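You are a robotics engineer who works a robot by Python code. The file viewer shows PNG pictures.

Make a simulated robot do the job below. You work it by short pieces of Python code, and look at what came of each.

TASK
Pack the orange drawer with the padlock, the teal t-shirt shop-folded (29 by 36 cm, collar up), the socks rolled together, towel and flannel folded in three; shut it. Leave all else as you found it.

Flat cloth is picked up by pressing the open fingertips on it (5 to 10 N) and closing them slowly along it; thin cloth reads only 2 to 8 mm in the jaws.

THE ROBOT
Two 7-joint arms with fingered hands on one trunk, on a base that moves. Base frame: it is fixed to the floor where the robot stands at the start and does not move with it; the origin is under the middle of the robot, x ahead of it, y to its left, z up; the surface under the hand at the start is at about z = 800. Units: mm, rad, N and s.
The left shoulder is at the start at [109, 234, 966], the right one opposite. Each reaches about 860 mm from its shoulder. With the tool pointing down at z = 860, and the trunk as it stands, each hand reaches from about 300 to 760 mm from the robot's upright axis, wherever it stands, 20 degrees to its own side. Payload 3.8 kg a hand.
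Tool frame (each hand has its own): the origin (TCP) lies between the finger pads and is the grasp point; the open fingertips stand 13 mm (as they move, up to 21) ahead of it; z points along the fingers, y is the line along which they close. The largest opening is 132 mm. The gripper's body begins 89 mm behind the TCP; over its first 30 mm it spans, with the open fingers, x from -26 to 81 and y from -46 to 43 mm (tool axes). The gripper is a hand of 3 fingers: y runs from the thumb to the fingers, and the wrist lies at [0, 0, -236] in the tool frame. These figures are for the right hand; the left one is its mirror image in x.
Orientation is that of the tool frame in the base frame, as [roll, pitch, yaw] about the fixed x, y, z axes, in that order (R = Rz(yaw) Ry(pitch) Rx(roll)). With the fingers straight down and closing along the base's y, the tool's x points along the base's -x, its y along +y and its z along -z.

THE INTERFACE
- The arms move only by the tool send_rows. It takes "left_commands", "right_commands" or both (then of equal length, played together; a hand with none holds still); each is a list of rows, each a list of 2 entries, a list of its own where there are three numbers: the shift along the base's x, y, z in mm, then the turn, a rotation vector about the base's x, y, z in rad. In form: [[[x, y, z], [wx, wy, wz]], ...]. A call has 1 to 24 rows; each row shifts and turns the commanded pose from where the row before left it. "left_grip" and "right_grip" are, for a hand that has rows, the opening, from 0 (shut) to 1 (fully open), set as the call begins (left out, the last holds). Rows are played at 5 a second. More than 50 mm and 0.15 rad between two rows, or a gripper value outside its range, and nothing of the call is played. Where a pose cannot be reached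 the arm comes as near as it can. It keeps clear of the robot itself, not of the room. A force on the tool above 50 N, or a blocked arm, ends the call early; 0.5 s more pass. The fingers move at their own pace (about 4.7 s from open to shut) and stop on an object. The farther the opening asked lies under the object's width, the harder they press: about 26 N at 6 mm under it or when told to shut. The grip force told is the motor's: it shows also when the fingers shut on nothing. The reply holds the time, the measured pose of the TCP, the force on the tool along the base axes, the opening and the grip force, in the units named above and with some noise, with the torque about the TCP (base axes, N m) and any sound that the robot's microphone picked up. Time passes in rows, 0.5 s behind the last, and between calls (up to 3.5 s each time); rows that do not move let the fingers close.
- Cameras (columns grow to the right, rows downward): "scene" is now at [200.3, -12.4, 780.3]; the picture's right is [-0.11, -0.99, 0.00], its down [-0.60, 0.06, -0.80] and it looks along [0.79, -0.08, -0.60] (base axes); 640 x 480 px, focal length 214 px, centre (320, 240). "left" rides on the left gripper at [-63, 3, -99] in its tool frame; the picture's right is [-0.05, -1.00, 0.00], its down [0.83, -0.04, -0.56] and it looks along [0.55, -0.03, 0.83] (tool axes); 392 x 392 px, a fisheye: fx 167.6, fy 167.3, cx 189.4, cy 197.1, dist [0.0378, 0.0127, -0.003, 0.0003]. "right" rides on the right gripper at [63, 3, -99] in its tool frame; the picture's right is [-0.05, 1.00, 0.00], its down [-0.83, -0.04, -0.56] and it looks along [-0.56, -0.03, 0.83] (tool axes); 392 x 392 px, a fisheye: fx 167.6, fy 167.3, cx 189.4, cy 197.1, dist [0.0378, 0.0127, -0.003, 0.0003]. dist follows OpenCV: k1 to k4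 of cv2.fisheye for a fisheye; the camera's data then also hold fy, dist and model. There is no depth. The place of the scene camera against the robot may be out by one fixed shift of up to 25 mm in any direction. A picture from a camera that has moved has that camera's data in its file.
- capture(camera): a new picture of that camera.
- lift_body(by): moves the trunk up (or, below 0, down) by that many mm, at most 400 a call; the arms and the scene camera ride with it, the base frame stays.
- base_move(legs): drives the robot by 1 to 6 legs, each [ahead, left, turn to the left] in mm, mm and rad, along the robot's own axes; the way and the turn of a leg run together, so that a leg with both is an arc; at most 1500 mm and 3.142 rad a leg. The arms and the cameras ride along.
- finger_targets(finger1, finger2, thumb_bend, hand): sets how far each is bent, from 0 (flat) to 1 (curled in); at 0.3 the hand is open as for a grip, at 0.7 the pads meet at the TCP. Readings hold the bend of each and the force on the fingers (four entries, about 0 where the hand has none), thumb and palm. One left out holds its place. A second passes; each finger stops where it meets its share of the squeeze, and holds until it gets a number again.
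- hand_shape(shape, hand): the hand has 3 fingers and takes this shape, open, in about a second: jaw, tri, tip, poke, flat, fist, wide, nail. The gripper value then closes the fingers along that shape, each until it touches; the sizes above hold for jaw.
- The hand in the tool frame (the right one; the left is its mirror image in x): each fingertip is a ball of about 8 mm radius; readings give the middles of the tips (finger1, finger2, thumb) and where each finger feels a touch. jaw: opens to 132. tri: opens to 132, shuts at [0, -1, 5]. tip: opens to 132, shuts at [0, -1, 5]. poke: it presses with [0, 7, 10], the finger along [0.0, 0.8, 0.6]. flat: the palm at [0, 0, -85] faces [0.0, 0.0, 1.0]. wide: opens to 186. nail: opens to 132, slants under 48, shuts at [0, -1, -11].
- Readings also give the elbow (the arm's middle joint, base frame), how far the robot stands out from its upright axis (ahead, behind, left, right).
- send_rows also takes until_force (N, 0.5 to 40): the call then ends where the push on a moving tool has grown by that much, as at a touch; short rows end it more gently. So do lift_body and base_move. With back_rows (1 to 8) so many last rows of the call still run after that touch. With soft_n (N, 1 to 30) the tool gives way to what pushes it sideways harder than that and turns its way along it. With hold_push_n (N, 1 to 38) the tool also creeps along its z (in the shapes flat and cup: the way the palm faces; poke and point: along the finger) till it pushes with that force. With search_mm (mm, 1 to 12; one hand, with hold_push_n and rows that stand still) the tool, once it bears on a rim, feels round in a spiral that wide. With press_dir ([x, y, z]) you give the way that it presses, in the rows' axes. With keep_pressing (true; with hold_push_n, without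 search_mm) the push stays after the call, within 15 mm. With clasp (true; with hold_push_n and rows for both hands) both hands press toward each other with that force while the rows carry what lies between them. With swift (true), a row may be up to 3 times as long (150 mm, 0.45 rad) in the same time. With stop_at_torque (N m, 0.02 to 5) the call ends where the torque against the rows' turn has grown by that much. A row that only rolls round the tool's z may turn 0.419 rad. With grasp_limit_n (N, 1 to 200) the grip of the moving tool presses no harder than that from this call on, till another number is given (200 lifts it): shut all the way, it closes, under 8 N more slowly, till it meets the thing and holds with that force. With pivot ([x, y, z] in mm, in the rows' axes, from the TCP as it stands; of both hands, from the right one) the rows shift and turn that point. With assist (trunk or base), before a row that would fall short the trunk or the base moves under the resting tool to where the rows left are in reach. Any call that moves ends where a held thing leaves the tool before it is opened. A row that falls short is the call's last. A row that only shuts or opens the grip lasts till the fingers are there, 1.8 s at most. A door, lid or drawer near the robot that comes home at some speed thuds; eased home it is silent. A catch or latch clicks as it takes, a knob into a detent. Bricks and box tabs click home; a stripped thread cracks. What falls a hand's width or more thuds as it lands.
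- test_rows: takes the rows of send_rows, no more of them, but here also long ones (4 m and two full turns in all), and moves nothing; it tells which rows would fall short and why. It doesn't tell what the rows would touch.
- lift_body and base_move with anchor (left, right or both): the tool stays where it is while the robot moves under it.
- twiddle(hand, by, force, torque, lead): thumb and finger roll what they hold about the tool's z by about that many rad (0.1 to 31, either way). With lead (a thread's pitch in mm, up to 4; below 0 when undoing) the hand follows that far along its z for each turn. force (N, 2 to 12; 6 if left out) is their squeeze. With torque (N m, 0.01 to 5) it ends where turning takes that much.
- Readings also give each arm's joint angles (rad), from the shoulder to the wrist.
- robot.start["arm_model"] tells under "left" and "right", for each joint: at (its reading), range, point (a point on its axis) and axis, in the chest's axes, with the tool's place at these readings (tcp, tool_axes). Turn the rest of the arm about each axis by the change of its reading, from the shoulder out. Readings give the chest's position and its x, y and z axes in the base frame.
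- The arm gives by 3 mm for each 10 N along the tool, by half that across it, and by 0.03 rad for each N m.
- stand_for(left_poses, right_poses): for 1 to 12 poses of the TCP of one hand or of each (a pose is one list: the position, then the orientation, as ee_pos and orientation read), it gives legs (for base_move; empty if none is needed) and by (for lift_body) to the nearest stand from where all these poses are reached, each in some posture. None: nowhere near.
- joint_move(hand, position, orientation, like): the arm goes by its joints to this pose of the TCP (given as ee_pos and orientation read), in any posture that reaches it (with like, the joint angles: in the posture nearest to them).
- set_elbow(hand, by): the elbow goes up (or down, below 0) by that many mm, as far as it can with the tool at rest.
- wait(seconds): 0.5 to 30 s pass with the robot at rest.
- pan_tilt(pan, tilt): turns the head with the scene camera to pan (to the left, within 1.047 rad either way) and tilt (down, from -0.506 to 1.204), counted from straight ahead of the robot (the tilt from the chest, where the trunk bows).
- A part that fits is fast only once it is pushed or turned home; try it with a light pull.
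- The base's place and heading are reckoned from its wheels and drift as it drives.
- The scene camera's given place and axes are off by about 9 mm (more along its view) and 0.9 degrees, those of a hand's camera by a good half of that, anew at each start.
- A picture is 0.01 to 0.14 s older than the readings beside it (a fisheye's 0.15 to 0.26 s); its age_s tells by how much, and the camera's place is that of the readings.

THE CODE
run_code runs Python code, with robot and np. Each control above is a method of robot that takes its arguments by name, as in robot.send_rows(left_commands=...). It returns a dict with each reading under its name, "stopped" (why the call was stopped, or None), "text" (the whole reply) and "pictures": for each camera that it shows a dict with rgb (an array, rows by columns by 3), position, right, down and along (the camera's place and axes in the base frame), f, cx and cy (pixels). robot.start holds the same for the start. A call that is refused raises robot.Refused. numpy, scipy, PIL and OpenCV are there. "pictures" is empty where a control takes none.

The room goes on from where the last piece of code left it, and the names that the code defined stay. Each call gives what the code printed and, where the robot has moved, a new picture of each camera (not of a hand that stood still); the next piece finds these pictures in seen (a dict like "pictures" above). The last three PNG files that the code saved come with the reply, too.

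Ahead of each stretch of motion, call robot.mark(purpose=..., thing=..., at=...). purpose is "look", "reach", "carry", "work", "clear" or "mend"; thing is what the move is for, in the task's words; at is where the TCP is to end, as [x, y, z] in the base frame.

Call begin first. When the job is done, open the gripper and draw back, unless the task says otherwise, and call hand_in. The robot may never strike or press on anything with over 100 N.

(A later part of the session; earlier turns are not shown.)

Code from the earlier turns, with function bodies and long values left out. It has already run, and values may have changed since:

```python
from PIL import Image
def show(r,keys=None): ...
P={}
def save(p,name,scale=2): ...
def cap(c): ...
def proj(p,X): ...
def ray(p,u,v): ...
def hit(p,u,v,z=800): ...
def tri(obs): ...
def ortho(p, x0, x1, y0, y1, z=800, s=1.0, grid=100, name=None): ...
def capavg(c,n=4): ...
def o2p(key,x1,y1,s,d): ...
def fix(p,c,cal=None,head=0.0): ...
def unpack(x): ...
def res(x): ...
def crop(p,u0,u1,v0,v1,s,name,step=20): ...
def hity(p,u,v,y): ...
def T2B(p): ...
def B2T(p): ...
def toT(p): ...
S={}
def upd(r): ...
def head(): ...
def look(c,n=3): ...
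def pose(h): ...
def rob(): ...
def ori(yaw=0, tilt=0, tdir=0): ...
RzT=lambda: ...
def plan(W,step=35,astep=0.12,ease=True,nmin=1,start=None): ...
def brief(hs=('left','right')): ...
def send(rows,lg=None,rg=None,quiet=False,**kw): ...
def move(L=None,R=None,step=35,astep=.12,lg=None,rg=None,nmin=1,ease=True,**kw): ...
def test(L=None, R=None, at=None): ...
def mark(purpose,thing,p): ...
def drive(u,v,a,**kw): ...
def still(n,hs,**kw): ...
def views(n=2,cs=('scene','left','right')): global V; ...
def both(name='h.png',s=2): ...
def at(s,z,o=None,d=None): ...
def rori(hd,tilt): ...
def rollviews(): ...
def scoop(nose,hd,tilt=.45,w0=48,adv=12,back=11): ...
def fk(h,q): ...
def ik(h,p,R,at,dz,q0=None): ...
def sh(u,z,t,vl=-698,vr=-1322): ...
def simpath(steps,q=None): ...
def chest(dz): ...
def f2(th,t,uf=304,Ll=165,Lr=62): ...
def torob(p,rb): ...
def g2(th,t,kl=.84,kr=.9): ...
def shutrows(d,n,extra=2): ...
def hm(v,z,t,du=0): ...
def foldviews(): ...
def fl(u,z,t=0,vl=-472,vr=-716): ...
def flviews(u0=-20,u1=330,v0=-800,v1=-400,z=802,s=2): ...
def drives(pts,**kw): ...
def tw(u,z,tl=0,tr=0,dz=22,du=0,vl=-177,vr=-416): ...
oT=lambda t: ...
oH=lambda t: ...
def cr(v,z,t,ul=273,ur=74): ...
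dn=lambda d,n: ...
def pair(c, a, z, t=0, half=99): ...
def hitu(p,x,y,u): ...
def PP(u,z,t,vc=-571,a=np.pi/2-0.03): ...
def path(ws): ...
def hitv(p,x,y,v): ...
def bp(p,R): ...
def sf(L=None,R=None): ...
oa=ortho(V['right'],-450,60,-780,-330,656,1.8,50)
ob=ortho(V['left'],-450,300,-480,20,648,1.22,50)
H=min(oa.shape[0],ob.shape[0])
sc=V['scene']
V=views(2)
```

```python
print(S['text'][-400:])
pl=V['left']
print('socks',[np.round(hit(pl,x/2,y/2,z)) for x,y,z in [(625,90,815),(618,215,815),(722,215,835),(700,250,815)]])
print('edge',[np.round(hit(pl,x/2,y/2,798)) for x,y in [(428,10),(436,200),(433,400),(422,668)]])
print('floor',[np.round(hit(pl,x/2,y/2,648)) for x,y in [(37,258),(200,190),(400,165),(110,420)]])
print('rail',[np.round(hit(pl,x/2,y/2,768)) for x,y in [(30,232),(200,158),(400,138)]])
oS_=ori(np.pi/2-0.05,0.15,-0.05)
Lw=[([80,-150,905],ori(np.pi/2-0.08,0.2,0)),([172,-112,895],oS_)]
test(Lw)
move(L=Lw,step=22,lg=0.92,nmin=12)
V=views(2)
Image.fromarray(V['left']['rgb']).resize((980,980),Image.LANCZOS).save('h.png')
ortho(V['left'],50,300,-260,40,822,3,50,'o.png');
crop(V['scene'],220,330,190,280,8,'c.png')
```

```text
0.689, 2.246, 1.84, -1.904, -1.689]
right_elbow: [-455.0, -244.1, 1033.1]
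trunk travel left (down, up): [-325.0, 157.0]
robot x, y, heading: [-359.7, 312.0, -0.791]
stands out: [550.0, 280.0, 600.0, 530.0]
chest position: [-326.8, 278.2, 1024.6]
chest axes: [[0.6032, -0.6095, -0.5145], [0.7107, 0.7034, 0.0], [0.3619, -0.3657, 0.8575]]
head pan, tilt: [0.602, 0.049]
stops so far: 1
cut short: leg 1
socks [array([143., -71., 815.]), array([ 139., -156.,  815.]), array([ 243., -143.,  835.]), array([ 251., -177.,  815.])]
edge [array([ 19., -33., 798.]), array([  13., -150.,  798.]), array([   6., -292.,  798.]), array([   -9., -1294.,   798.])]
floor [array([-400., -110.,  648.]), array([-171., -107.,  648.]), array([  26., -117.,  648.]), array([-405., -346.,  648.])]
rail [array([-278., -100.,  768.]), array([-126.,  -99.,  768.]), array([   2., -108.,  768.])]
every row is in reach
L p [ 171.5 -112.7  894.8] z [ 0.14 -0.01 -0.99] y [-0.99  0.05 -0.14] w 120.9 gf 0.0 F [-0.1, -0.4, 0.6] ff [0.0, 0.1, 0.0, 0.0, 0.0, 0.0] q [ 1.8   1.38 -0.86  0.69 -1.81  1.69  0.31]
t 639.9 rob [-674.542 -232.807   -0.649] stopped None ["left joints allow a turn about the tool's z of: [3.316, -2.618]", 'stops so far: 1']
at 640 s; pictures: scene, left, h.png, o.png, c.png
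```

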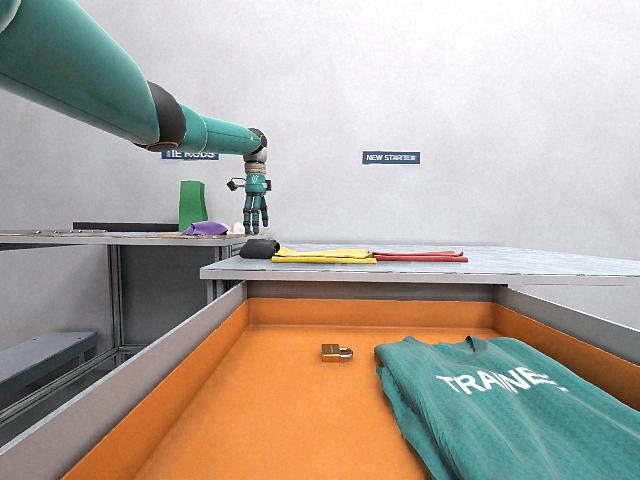

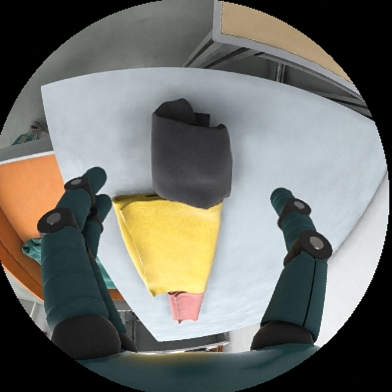

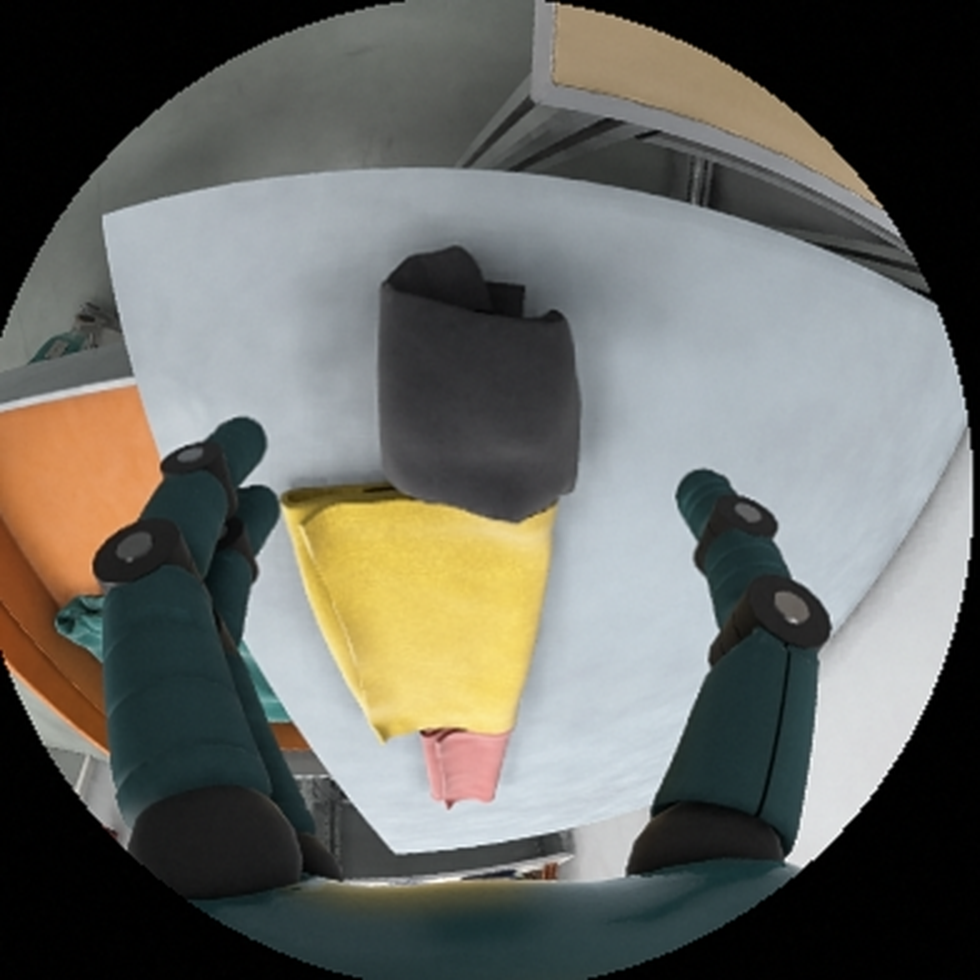

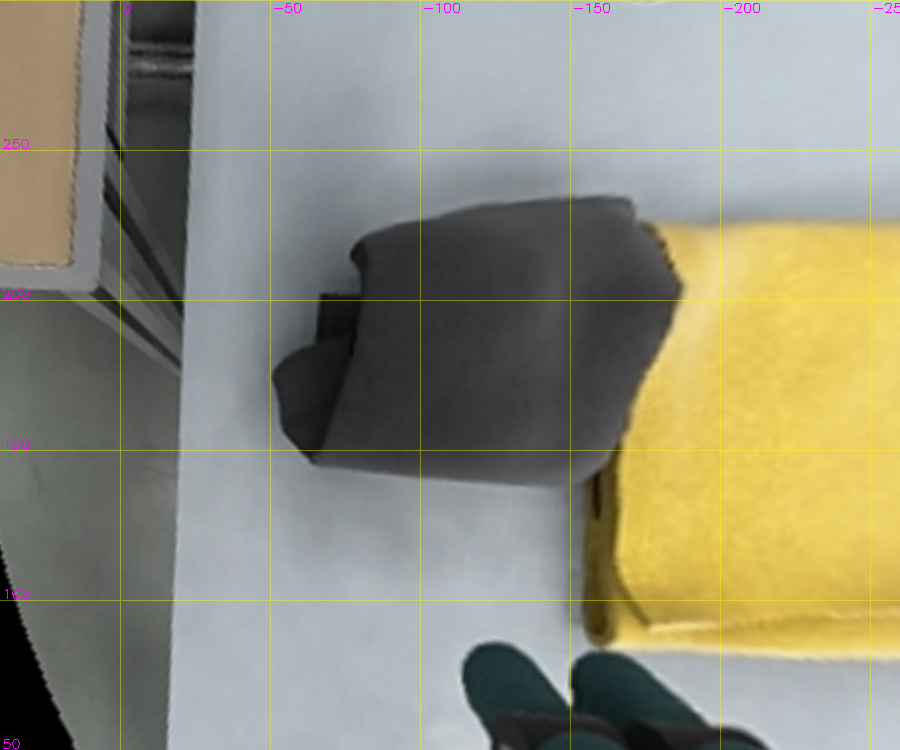

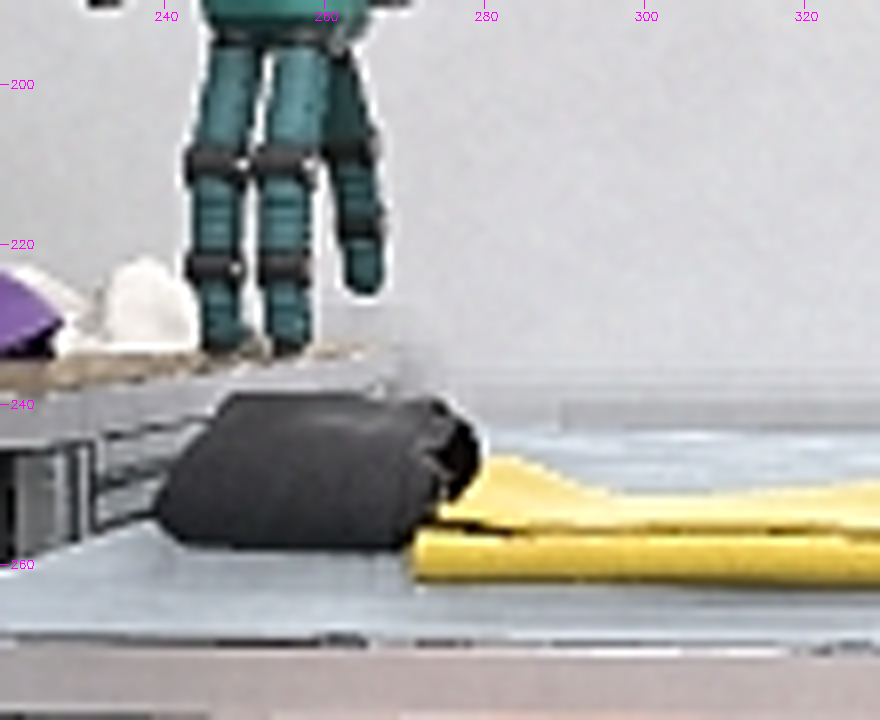

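```python
oS_=ori(np.pi/2-0.0,0.1,0)
Lw=[([182,-110,860],oS_),([184,-110,827],oS_)]
test(Lw)
move(L=Lw,step=16,quiet=True); brief(['left'])
still(12,['left'],lg=0.36,grasp_limit_n=8)
V=views(2)
Image.fromarray(V['left']['rgb']).resize((980,980),Image.LANCZOS).save('h.png')
crop(V['scene'],220,330,190,280,8,'c.png')
```

```text
every row is in reach
L p [ 184.4 -109.3  827.3] z [ 0.11  0.   -0.99] y [-0.99 -0.   -0.11] w 120.9 gf 0.0 F [0.0, -0.3, 0.9] ff [0.1, 0.0, 0.1, 0.0, 0.0, 0.1] q [ 1.78  1.25 -0.88  0.43 -1.82  1.58  0.23]
t 641.6 rob [-674.542 -232.807   -0.649] stopped None ["left joints allow a turn about the tool's z of: [3.142, -2.793]", 'stops so far: 1']
L p [ 184.5 -109.5  827.5] z [ 0.11  0.   -0.99] y [-0.99 -0.   -0.11] w 36.4 gf 0.5 F [-0.3, -0.2, 1.3] ff [0.0, 0.0, 0.0, 0.0, 0.0, 0.0] q [ 1.78  1.25 -0.88  0.43 -1.82  1.58  0.23]
t 645.5 rob [-674.542 -232.807   -0.649] stopped None ["left joints allow a turn about the tool's z of: [3.142, -2.793]", 'stops so far: 1']
at 646 s; pictures: scene, left, h.png, c.png
```

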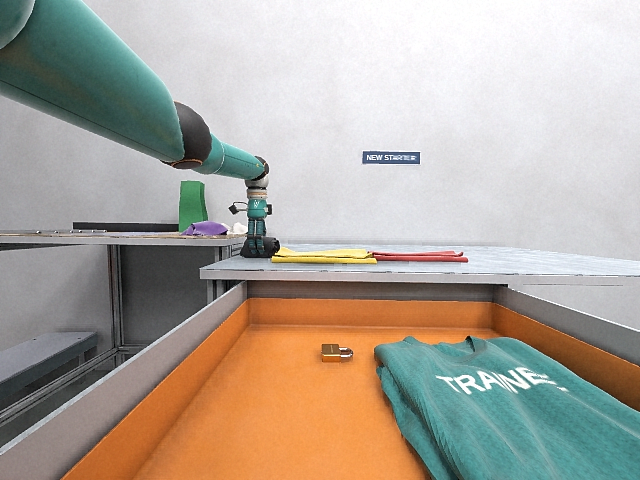

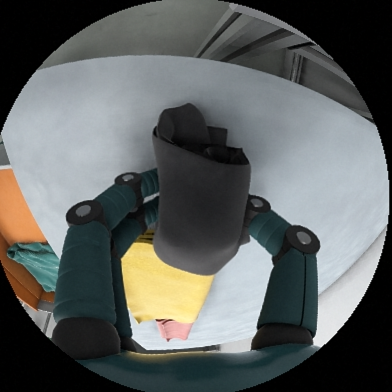

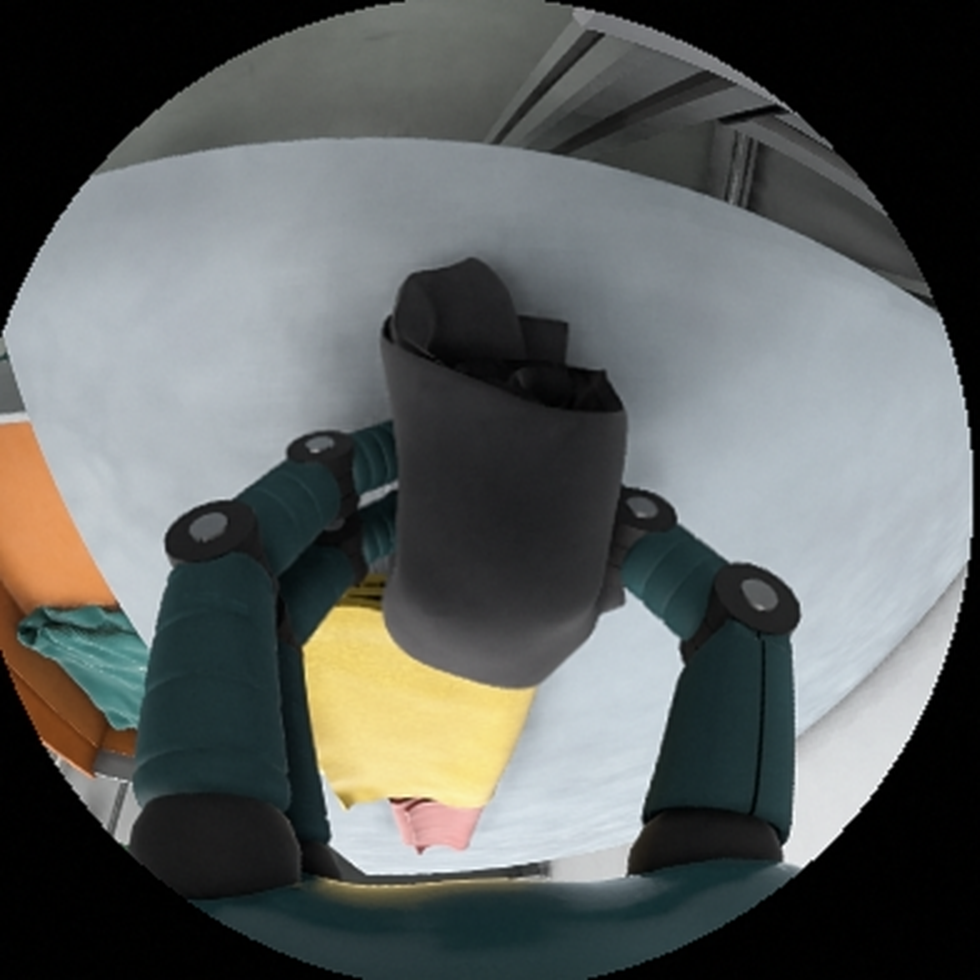

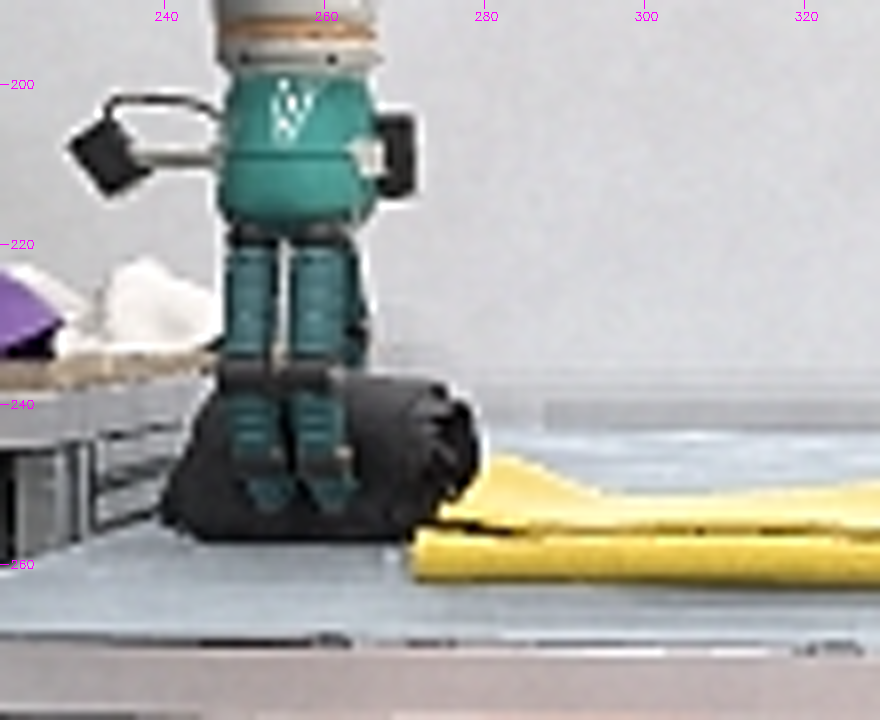

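```python
mark('carry','socks',[-75,-190,678])
move(L=[([183,-107,845],oS_),([165,-108,885],ori(np.pi/2,0.13,0))],step=9,lg=0.22,grasp_limit_n=8)
V=views(2)
Image.fromarray(V['left']['rgb']).resize((980,980),Image.LANCZOS).save('h.png')
crop(V['scene'],220,330,190,280,8,'c.png')
```

```text
L p [ 165.3 -108.1  884.3] z [ 0.13  0.   -0.99] y [-0.99 -0.   -0.13] w 23.4 gf 0.7 F [0.1, -0.4, 0.2] ff [0.0, 0.0, 0.0, 0.0, 0.0, 0.1] q [ 1.76  1.41 -0.85  0.74 -1.78  1.68  0.39]
t 647.7 rob [-674.542 -232.807   -0.649] stopped None ["left joints allow a turn about the tool's z of: [3.316, -2.618]", 'stops so far: 1']
at 649 s; pictures: scene, left, h.png, c.png
```

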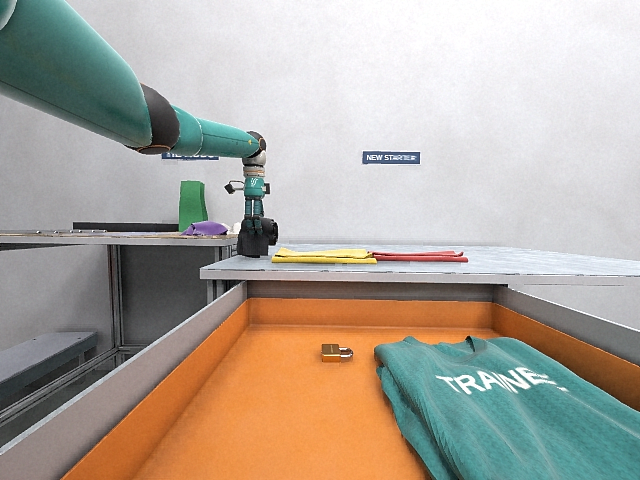

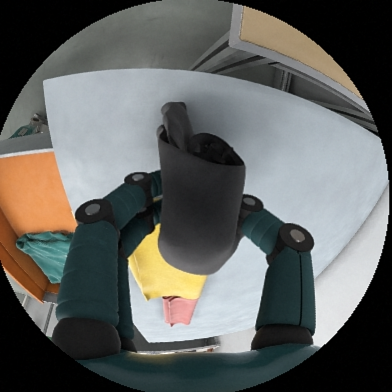

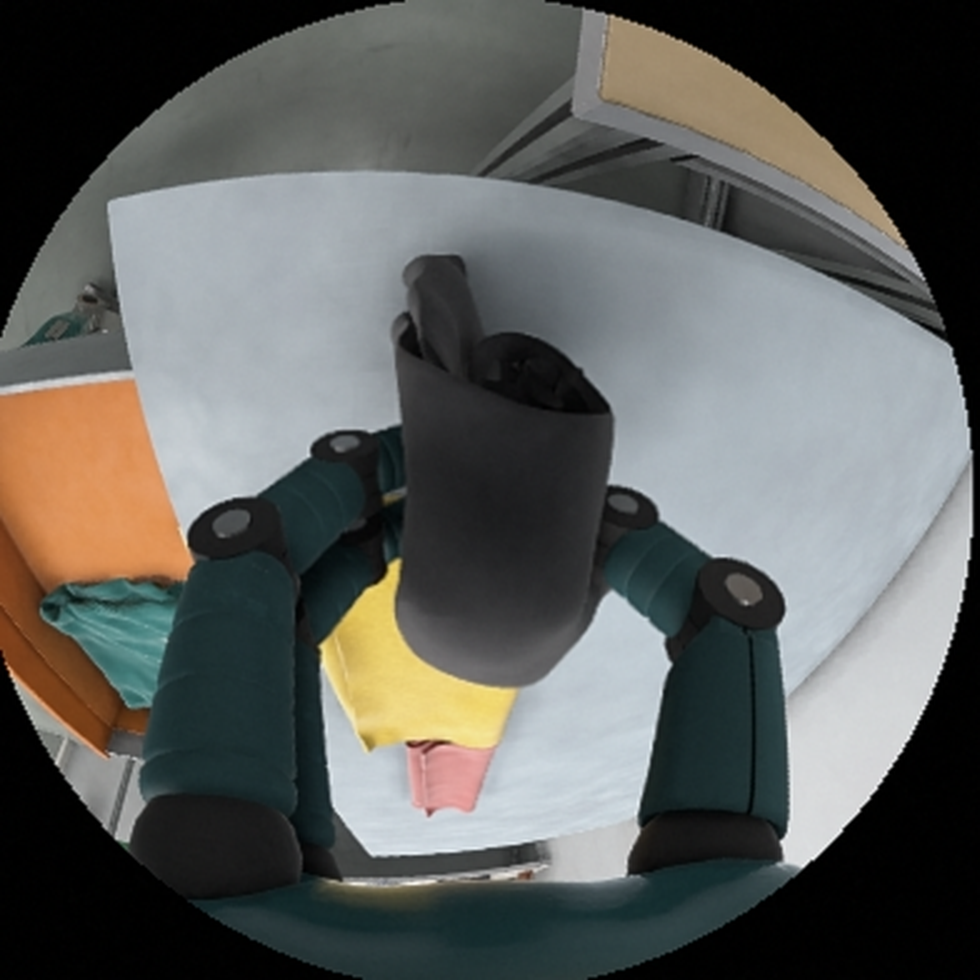

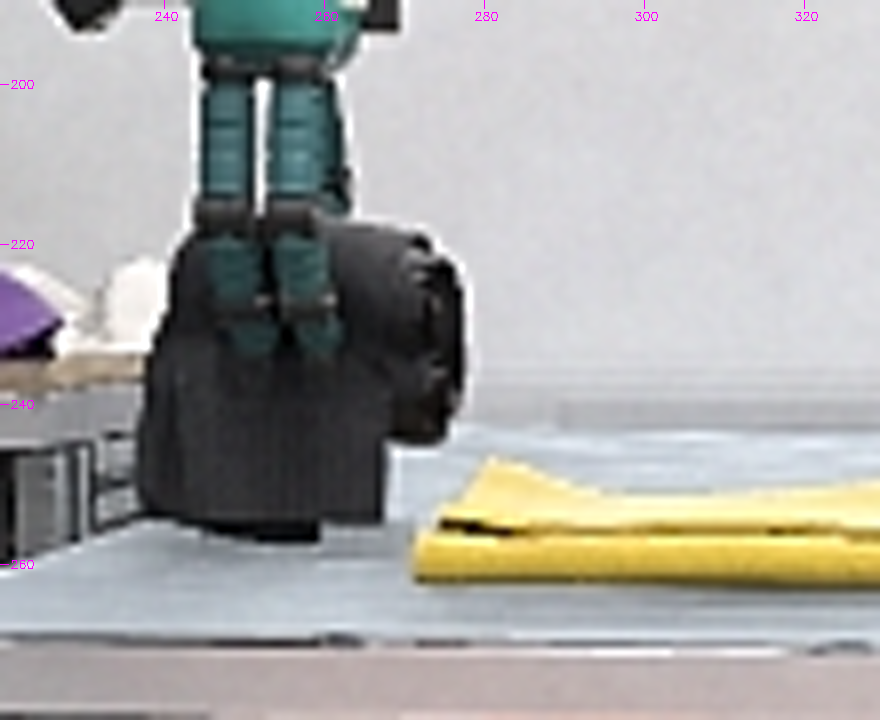

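```python
o_=lambda t: ori(np.pi/2-0.02,t,-0.02)
Lw=[([80,-115,900],o_(0.16)),([-20,-160,895],o_(0.22)),([-52,-200,825],o_(0.3)),([-52,-206,745],o_(0.3)),([-54,-206,732],o_(0.3)),([-70,-206,708],o_(0.24)),([-82,-206,680],o_(0.12))]
test(Lw)
move(L=Lw[:4],step=25,quiet=True)
move(L=Lw[4:],step=10)
V=views(2)
Image.fromarray(V['left']['rgb']).resize((980,980),Image.LANCZOS).save('h.png')
crop(V['scene'],220,400,260,400,6,'c.png')
```

```text
every row is in reach
L p [ -81.9 -205.6  679.3] z [ 0.12 -0.   -0.99] y [-0.99  0.02 -0.12] w 22.1 gf 0.4 F [0.1, -0.4, 0.9] ff [0.0, 0.0, 0.1, 0.0, 0.0, 0.1] q [ 1.19  1.61 -0.96  2.02 -1.82  1.21  1.44]
t 654.9 rob [-674.542 -232.807   -0.649] stopped None ["left joints allow a turn about the tool's z of: [4.363, -1.571]", 'stops so far: 1']
at 655 s; pictures: scene, left, h.png, c.png
```

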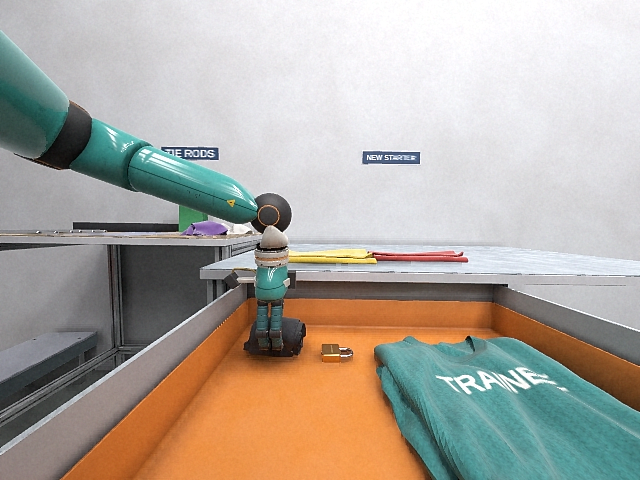

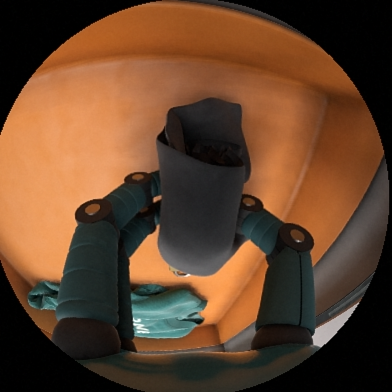

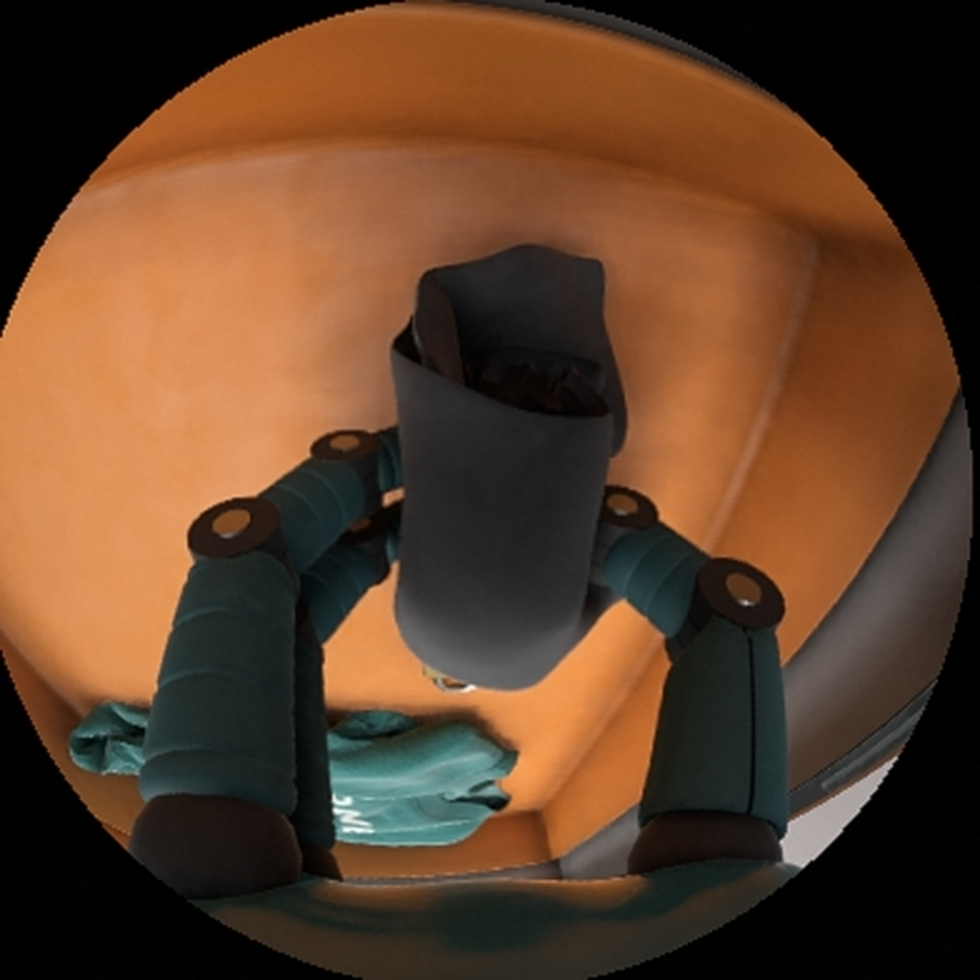

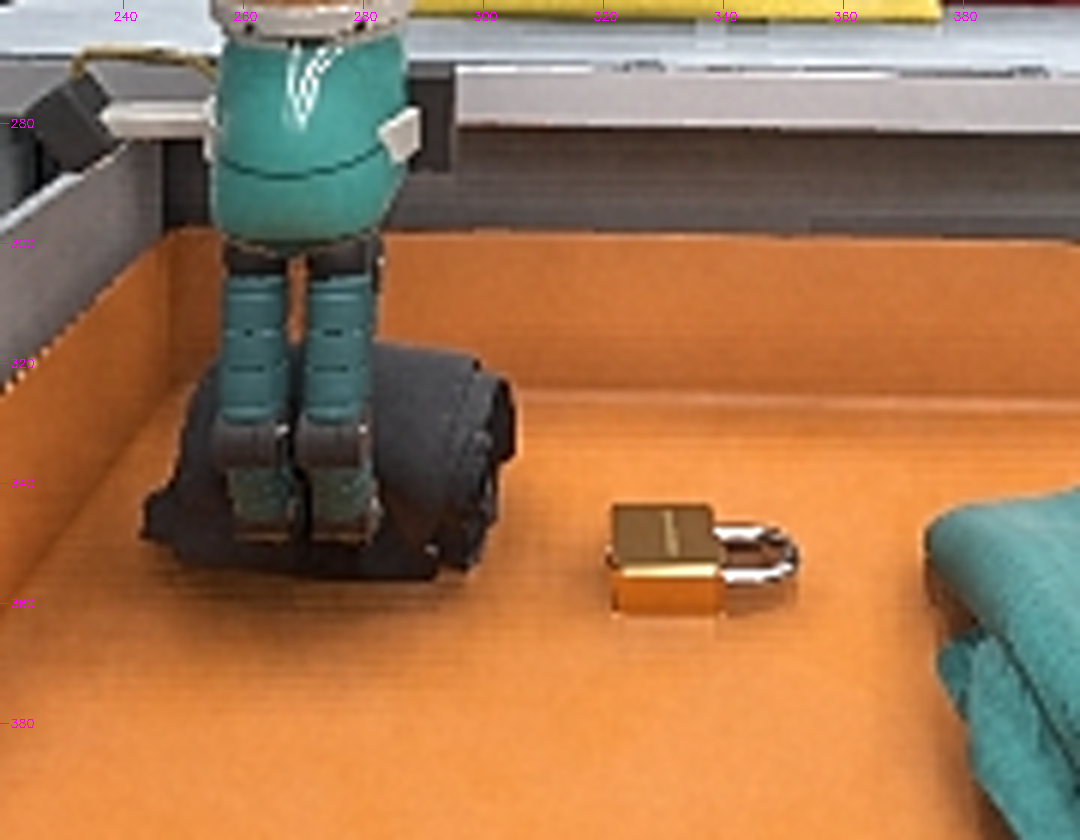

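```python
move(L=[([-70,-206,677],o_(0.12))],step=5,quiet=True)
mark('clear','socks',[-200,-230,880])
still(11,['left'],lg=0.74,grasp_limit_n=200,quiet=True)
move(L=[([-71,-206,705],o_(0.18)),([-76,-207,735],o_(0.22)),([-130,-215,810],o_(0.16)),([-215,-240,880],ori(np.pi/2+0.2,0.05,0))],step=25)
V=views(2)
Image.fromarray(V['left']['rgb']).resize((980,980),Image.LANCZOS).save('h.png')
crop(V['scene'],220,400,260,400,6,'c.png')
ortho(V['left'],-450,80,-780,-80,654,1.6,50,'o.png');
```

```text
L p [-215.  -240.   880.7] z [ 0.05 -0.   -1.  ] y [-0.98 -0.2  -0.05] w 97.0 gf 0.1 F [0.0, 0.0, 0.6] ff [0.0, 0.1, 0.1, 0.0, 0.0, 0.0] q [ 1.6   1.67 -0.7   2.38 -1.3   1.68  2.02]
t 662.6 rob [-674.542 -232.807   -0.649] stopped None ["left joints allow a turn about the tool's z of: [5.061, -0.873]", 'stops so far: 1']
at 663 s; pictures: scene, left, h.png, c.png, o.png
```

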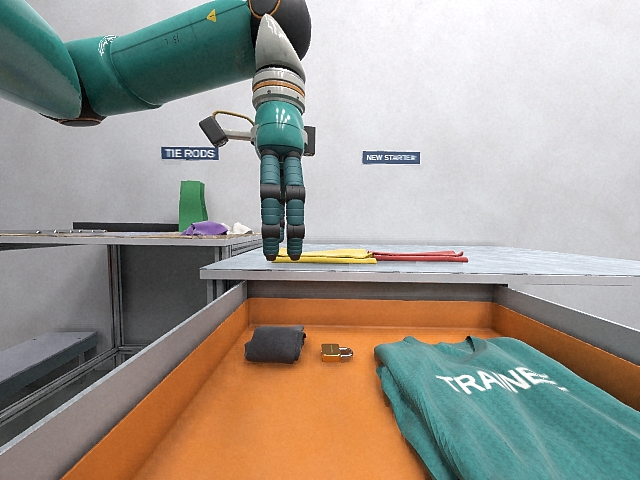

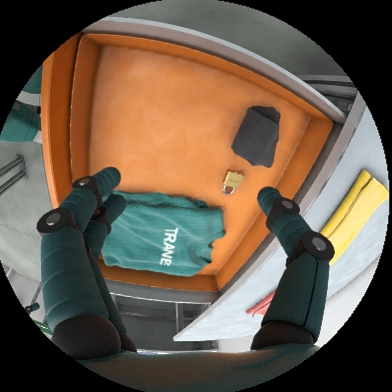

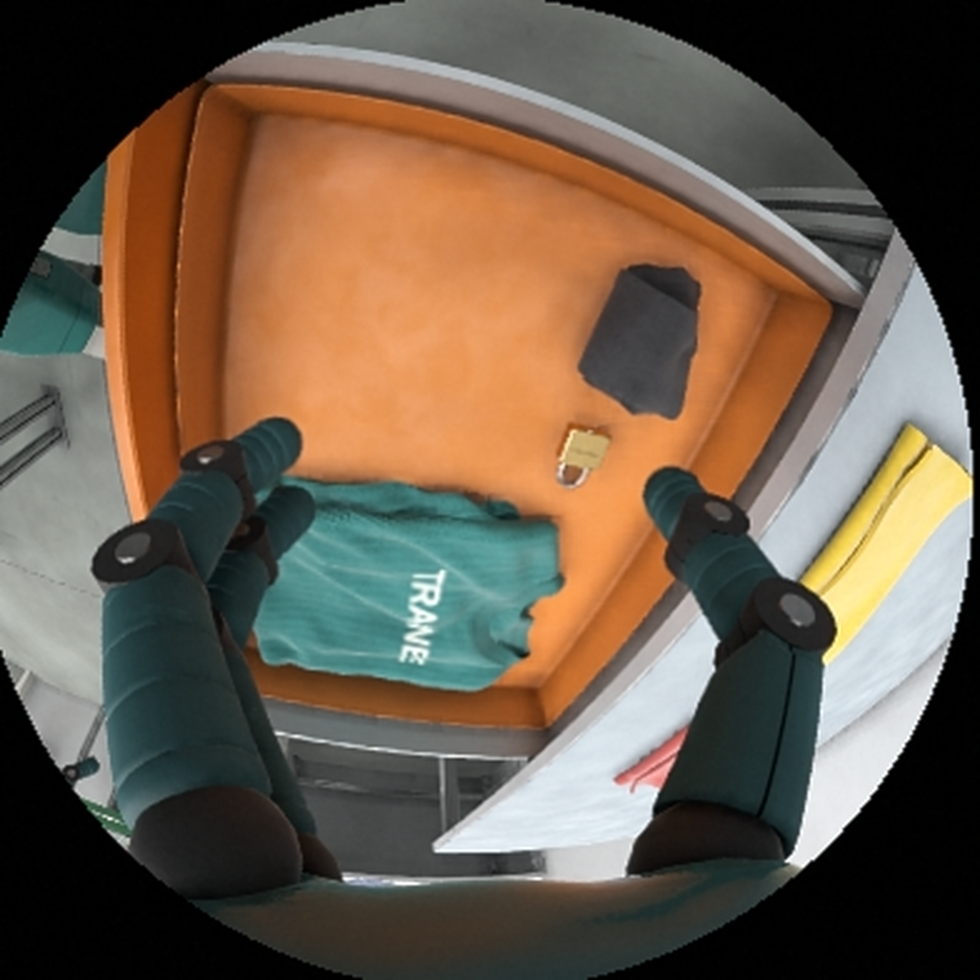

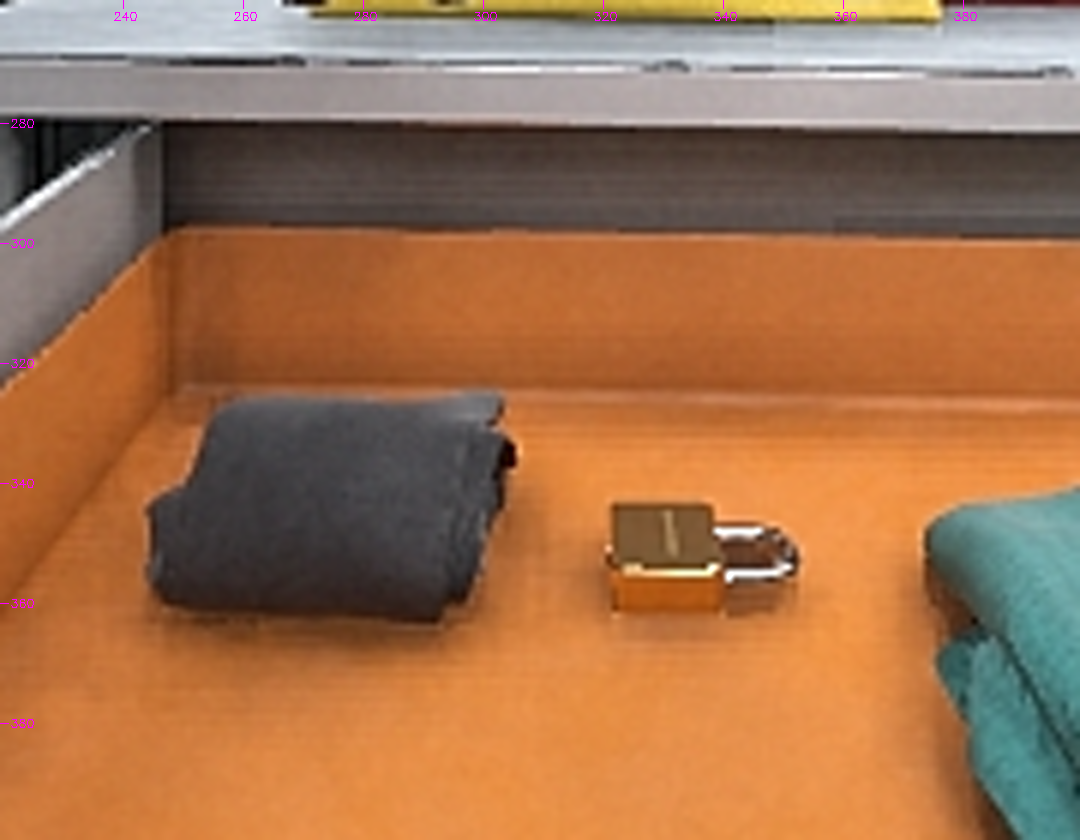

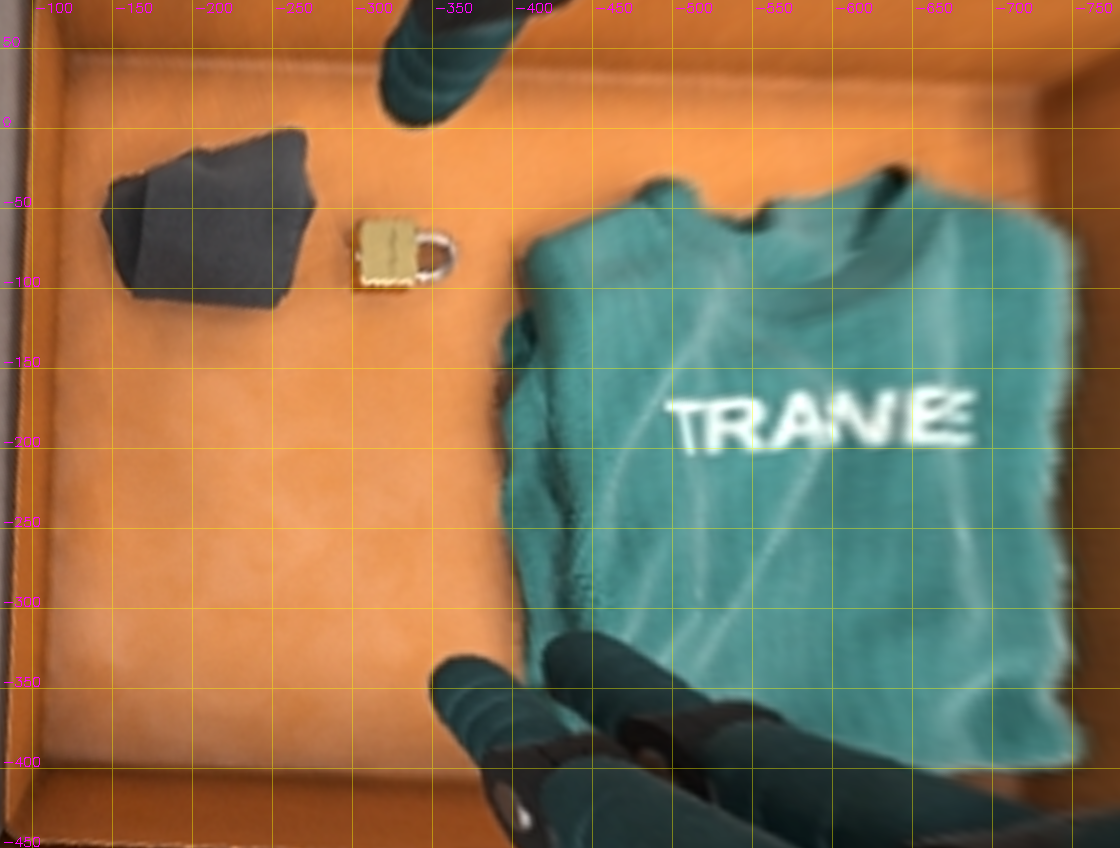

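```python
print(S['left_fingertips'])
oN=ori(np.pi/2-0.1,0.0,0)
tips_=np.array(S['left_fingertips']); w_=oN.apply(tips_); print(np.round(w_,1))
zt_=-w_[:,2].min()+8
Lw=[([-200,-330,760],ori(np.pi/2,0,0)),([-192,-360,648+zt_+10],oN)]
test(Lw+[([-192,-402,648+zt_+2],oN)])
print(zt_)
```

```text
[[-11.2, 58.3, 4.7], [11.8, 58.0, 6.0], [0.7, -58.0, 4.1]]
[[-56.9  17.   -4.7]
 [-58.9  -6.   -6. ]
 [ 57.6  -6.5  -4.1]]
every row is in reach
14.0
at 663 s; pictures: scene
```

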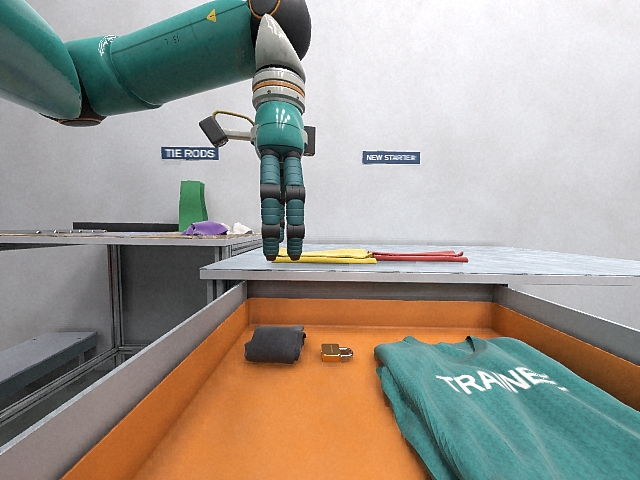

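```python
mark('work','teal t-shirt',[-194,-402,664])
move(L=[([-202,-325,770],ori(np.pi/2,0,0)),([-194,-362,676],oN)],step=30,quiet=True)
move(L=[([-194,-366,658],oN)],step=4,until_force=2.5,ease=False)
zf=pose('left')[0][2]; print(zf)
V=views(2)
Image.fromarray(V['left']['rgb']).resize((980,980),Image.LANCZOS).save('h.png')
ortho(V['left'],-400,-40,-600,-280,654,2.5,50,'o.png');
```

```text
L p [-194.3 -365.6  658.8] z [-0.  0. -1.] y [-0.99  0.1   0.  ] w 97.0 gf 0.0 F [0.1, -0.2, 1.0] ff [0.0, 0.0, 0.0, 0.0, 0.0, 0.0] q [ 1.42  1.08 -1.06  1.95 -1.89  1.5   1.71]
t 666.4 rob [-674.542 -232.807   -0.649] stopped None ["left joints allow a turn about the tool's z of: [4.712, -1.571]", 'stops so far: 1']
658.7999999999998
at 666 s; pictures: scene, left, h.png, o.png
```

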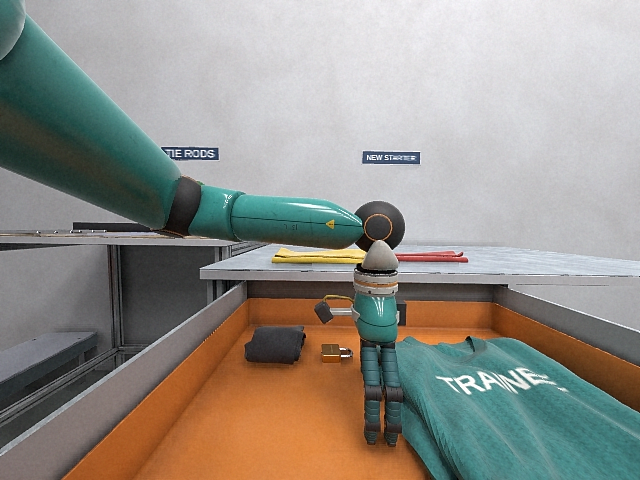

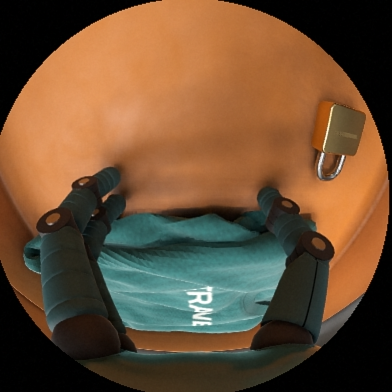

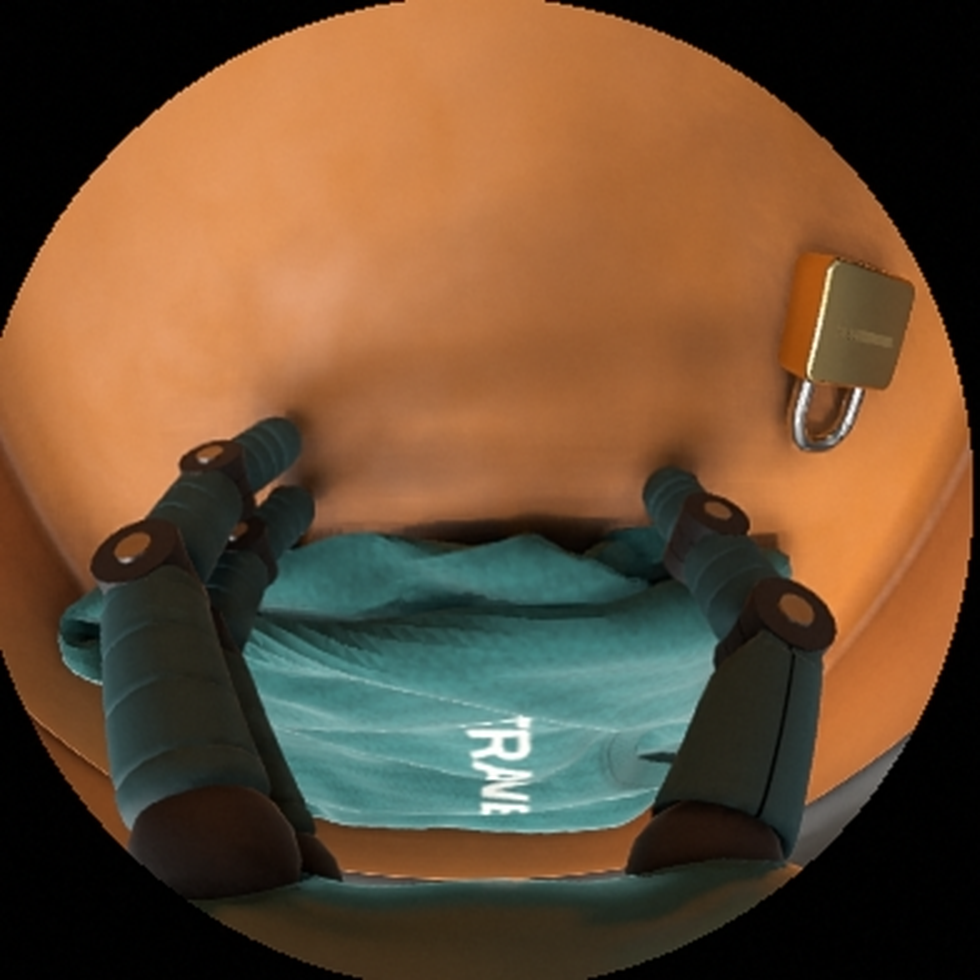

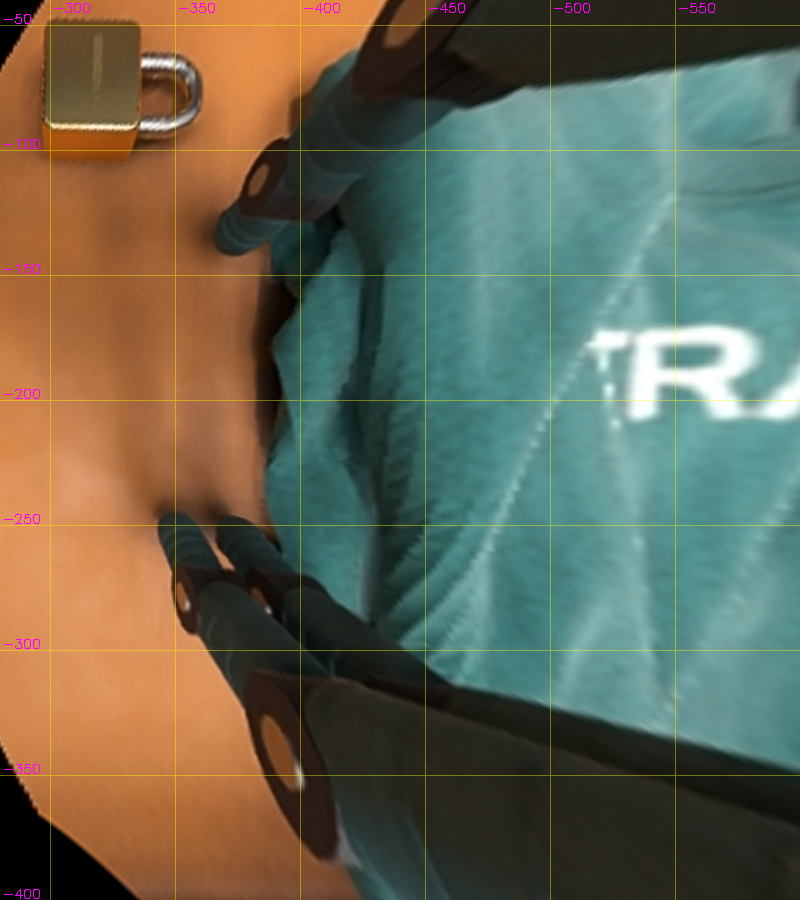

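```python
move(L=[([-194,-401,658.5],oN)],step=6,until_force=6,quiet=True); brief(['left'])
V=views(2)
Image.fromarray(V['left']['rgb']).resize((980,980),Image.LANCZOS).save('h.png')
ortho(V['left'],-400,-40,-600,-280,654,2.5,50,'o.png');
crop(V['scene'],340,520,320,480,6,'c.png')
```

```text
L p [-194.  -401.3  658.5] z [-0. -0. -1.] y [-0.99  0.1   0.  ] w 97.0 gf 0.1 F [0.2, -0.1, 0.7] ff [0.0, 0.0, 0.0, 0.0, 0.0, 0.0] q [ 1.46  0.99 -1.06  1.85 -1.9   1.52  1.7 ]
t 668.4 rob [-674.542 -232.807   -0.649] stopped None ["left joints allow a turn about the tool's z of: [4.712, -1.571]", 'stops so far: 1']
at 668 s; pictures: scene, left, h.png, o.png, c.png
```

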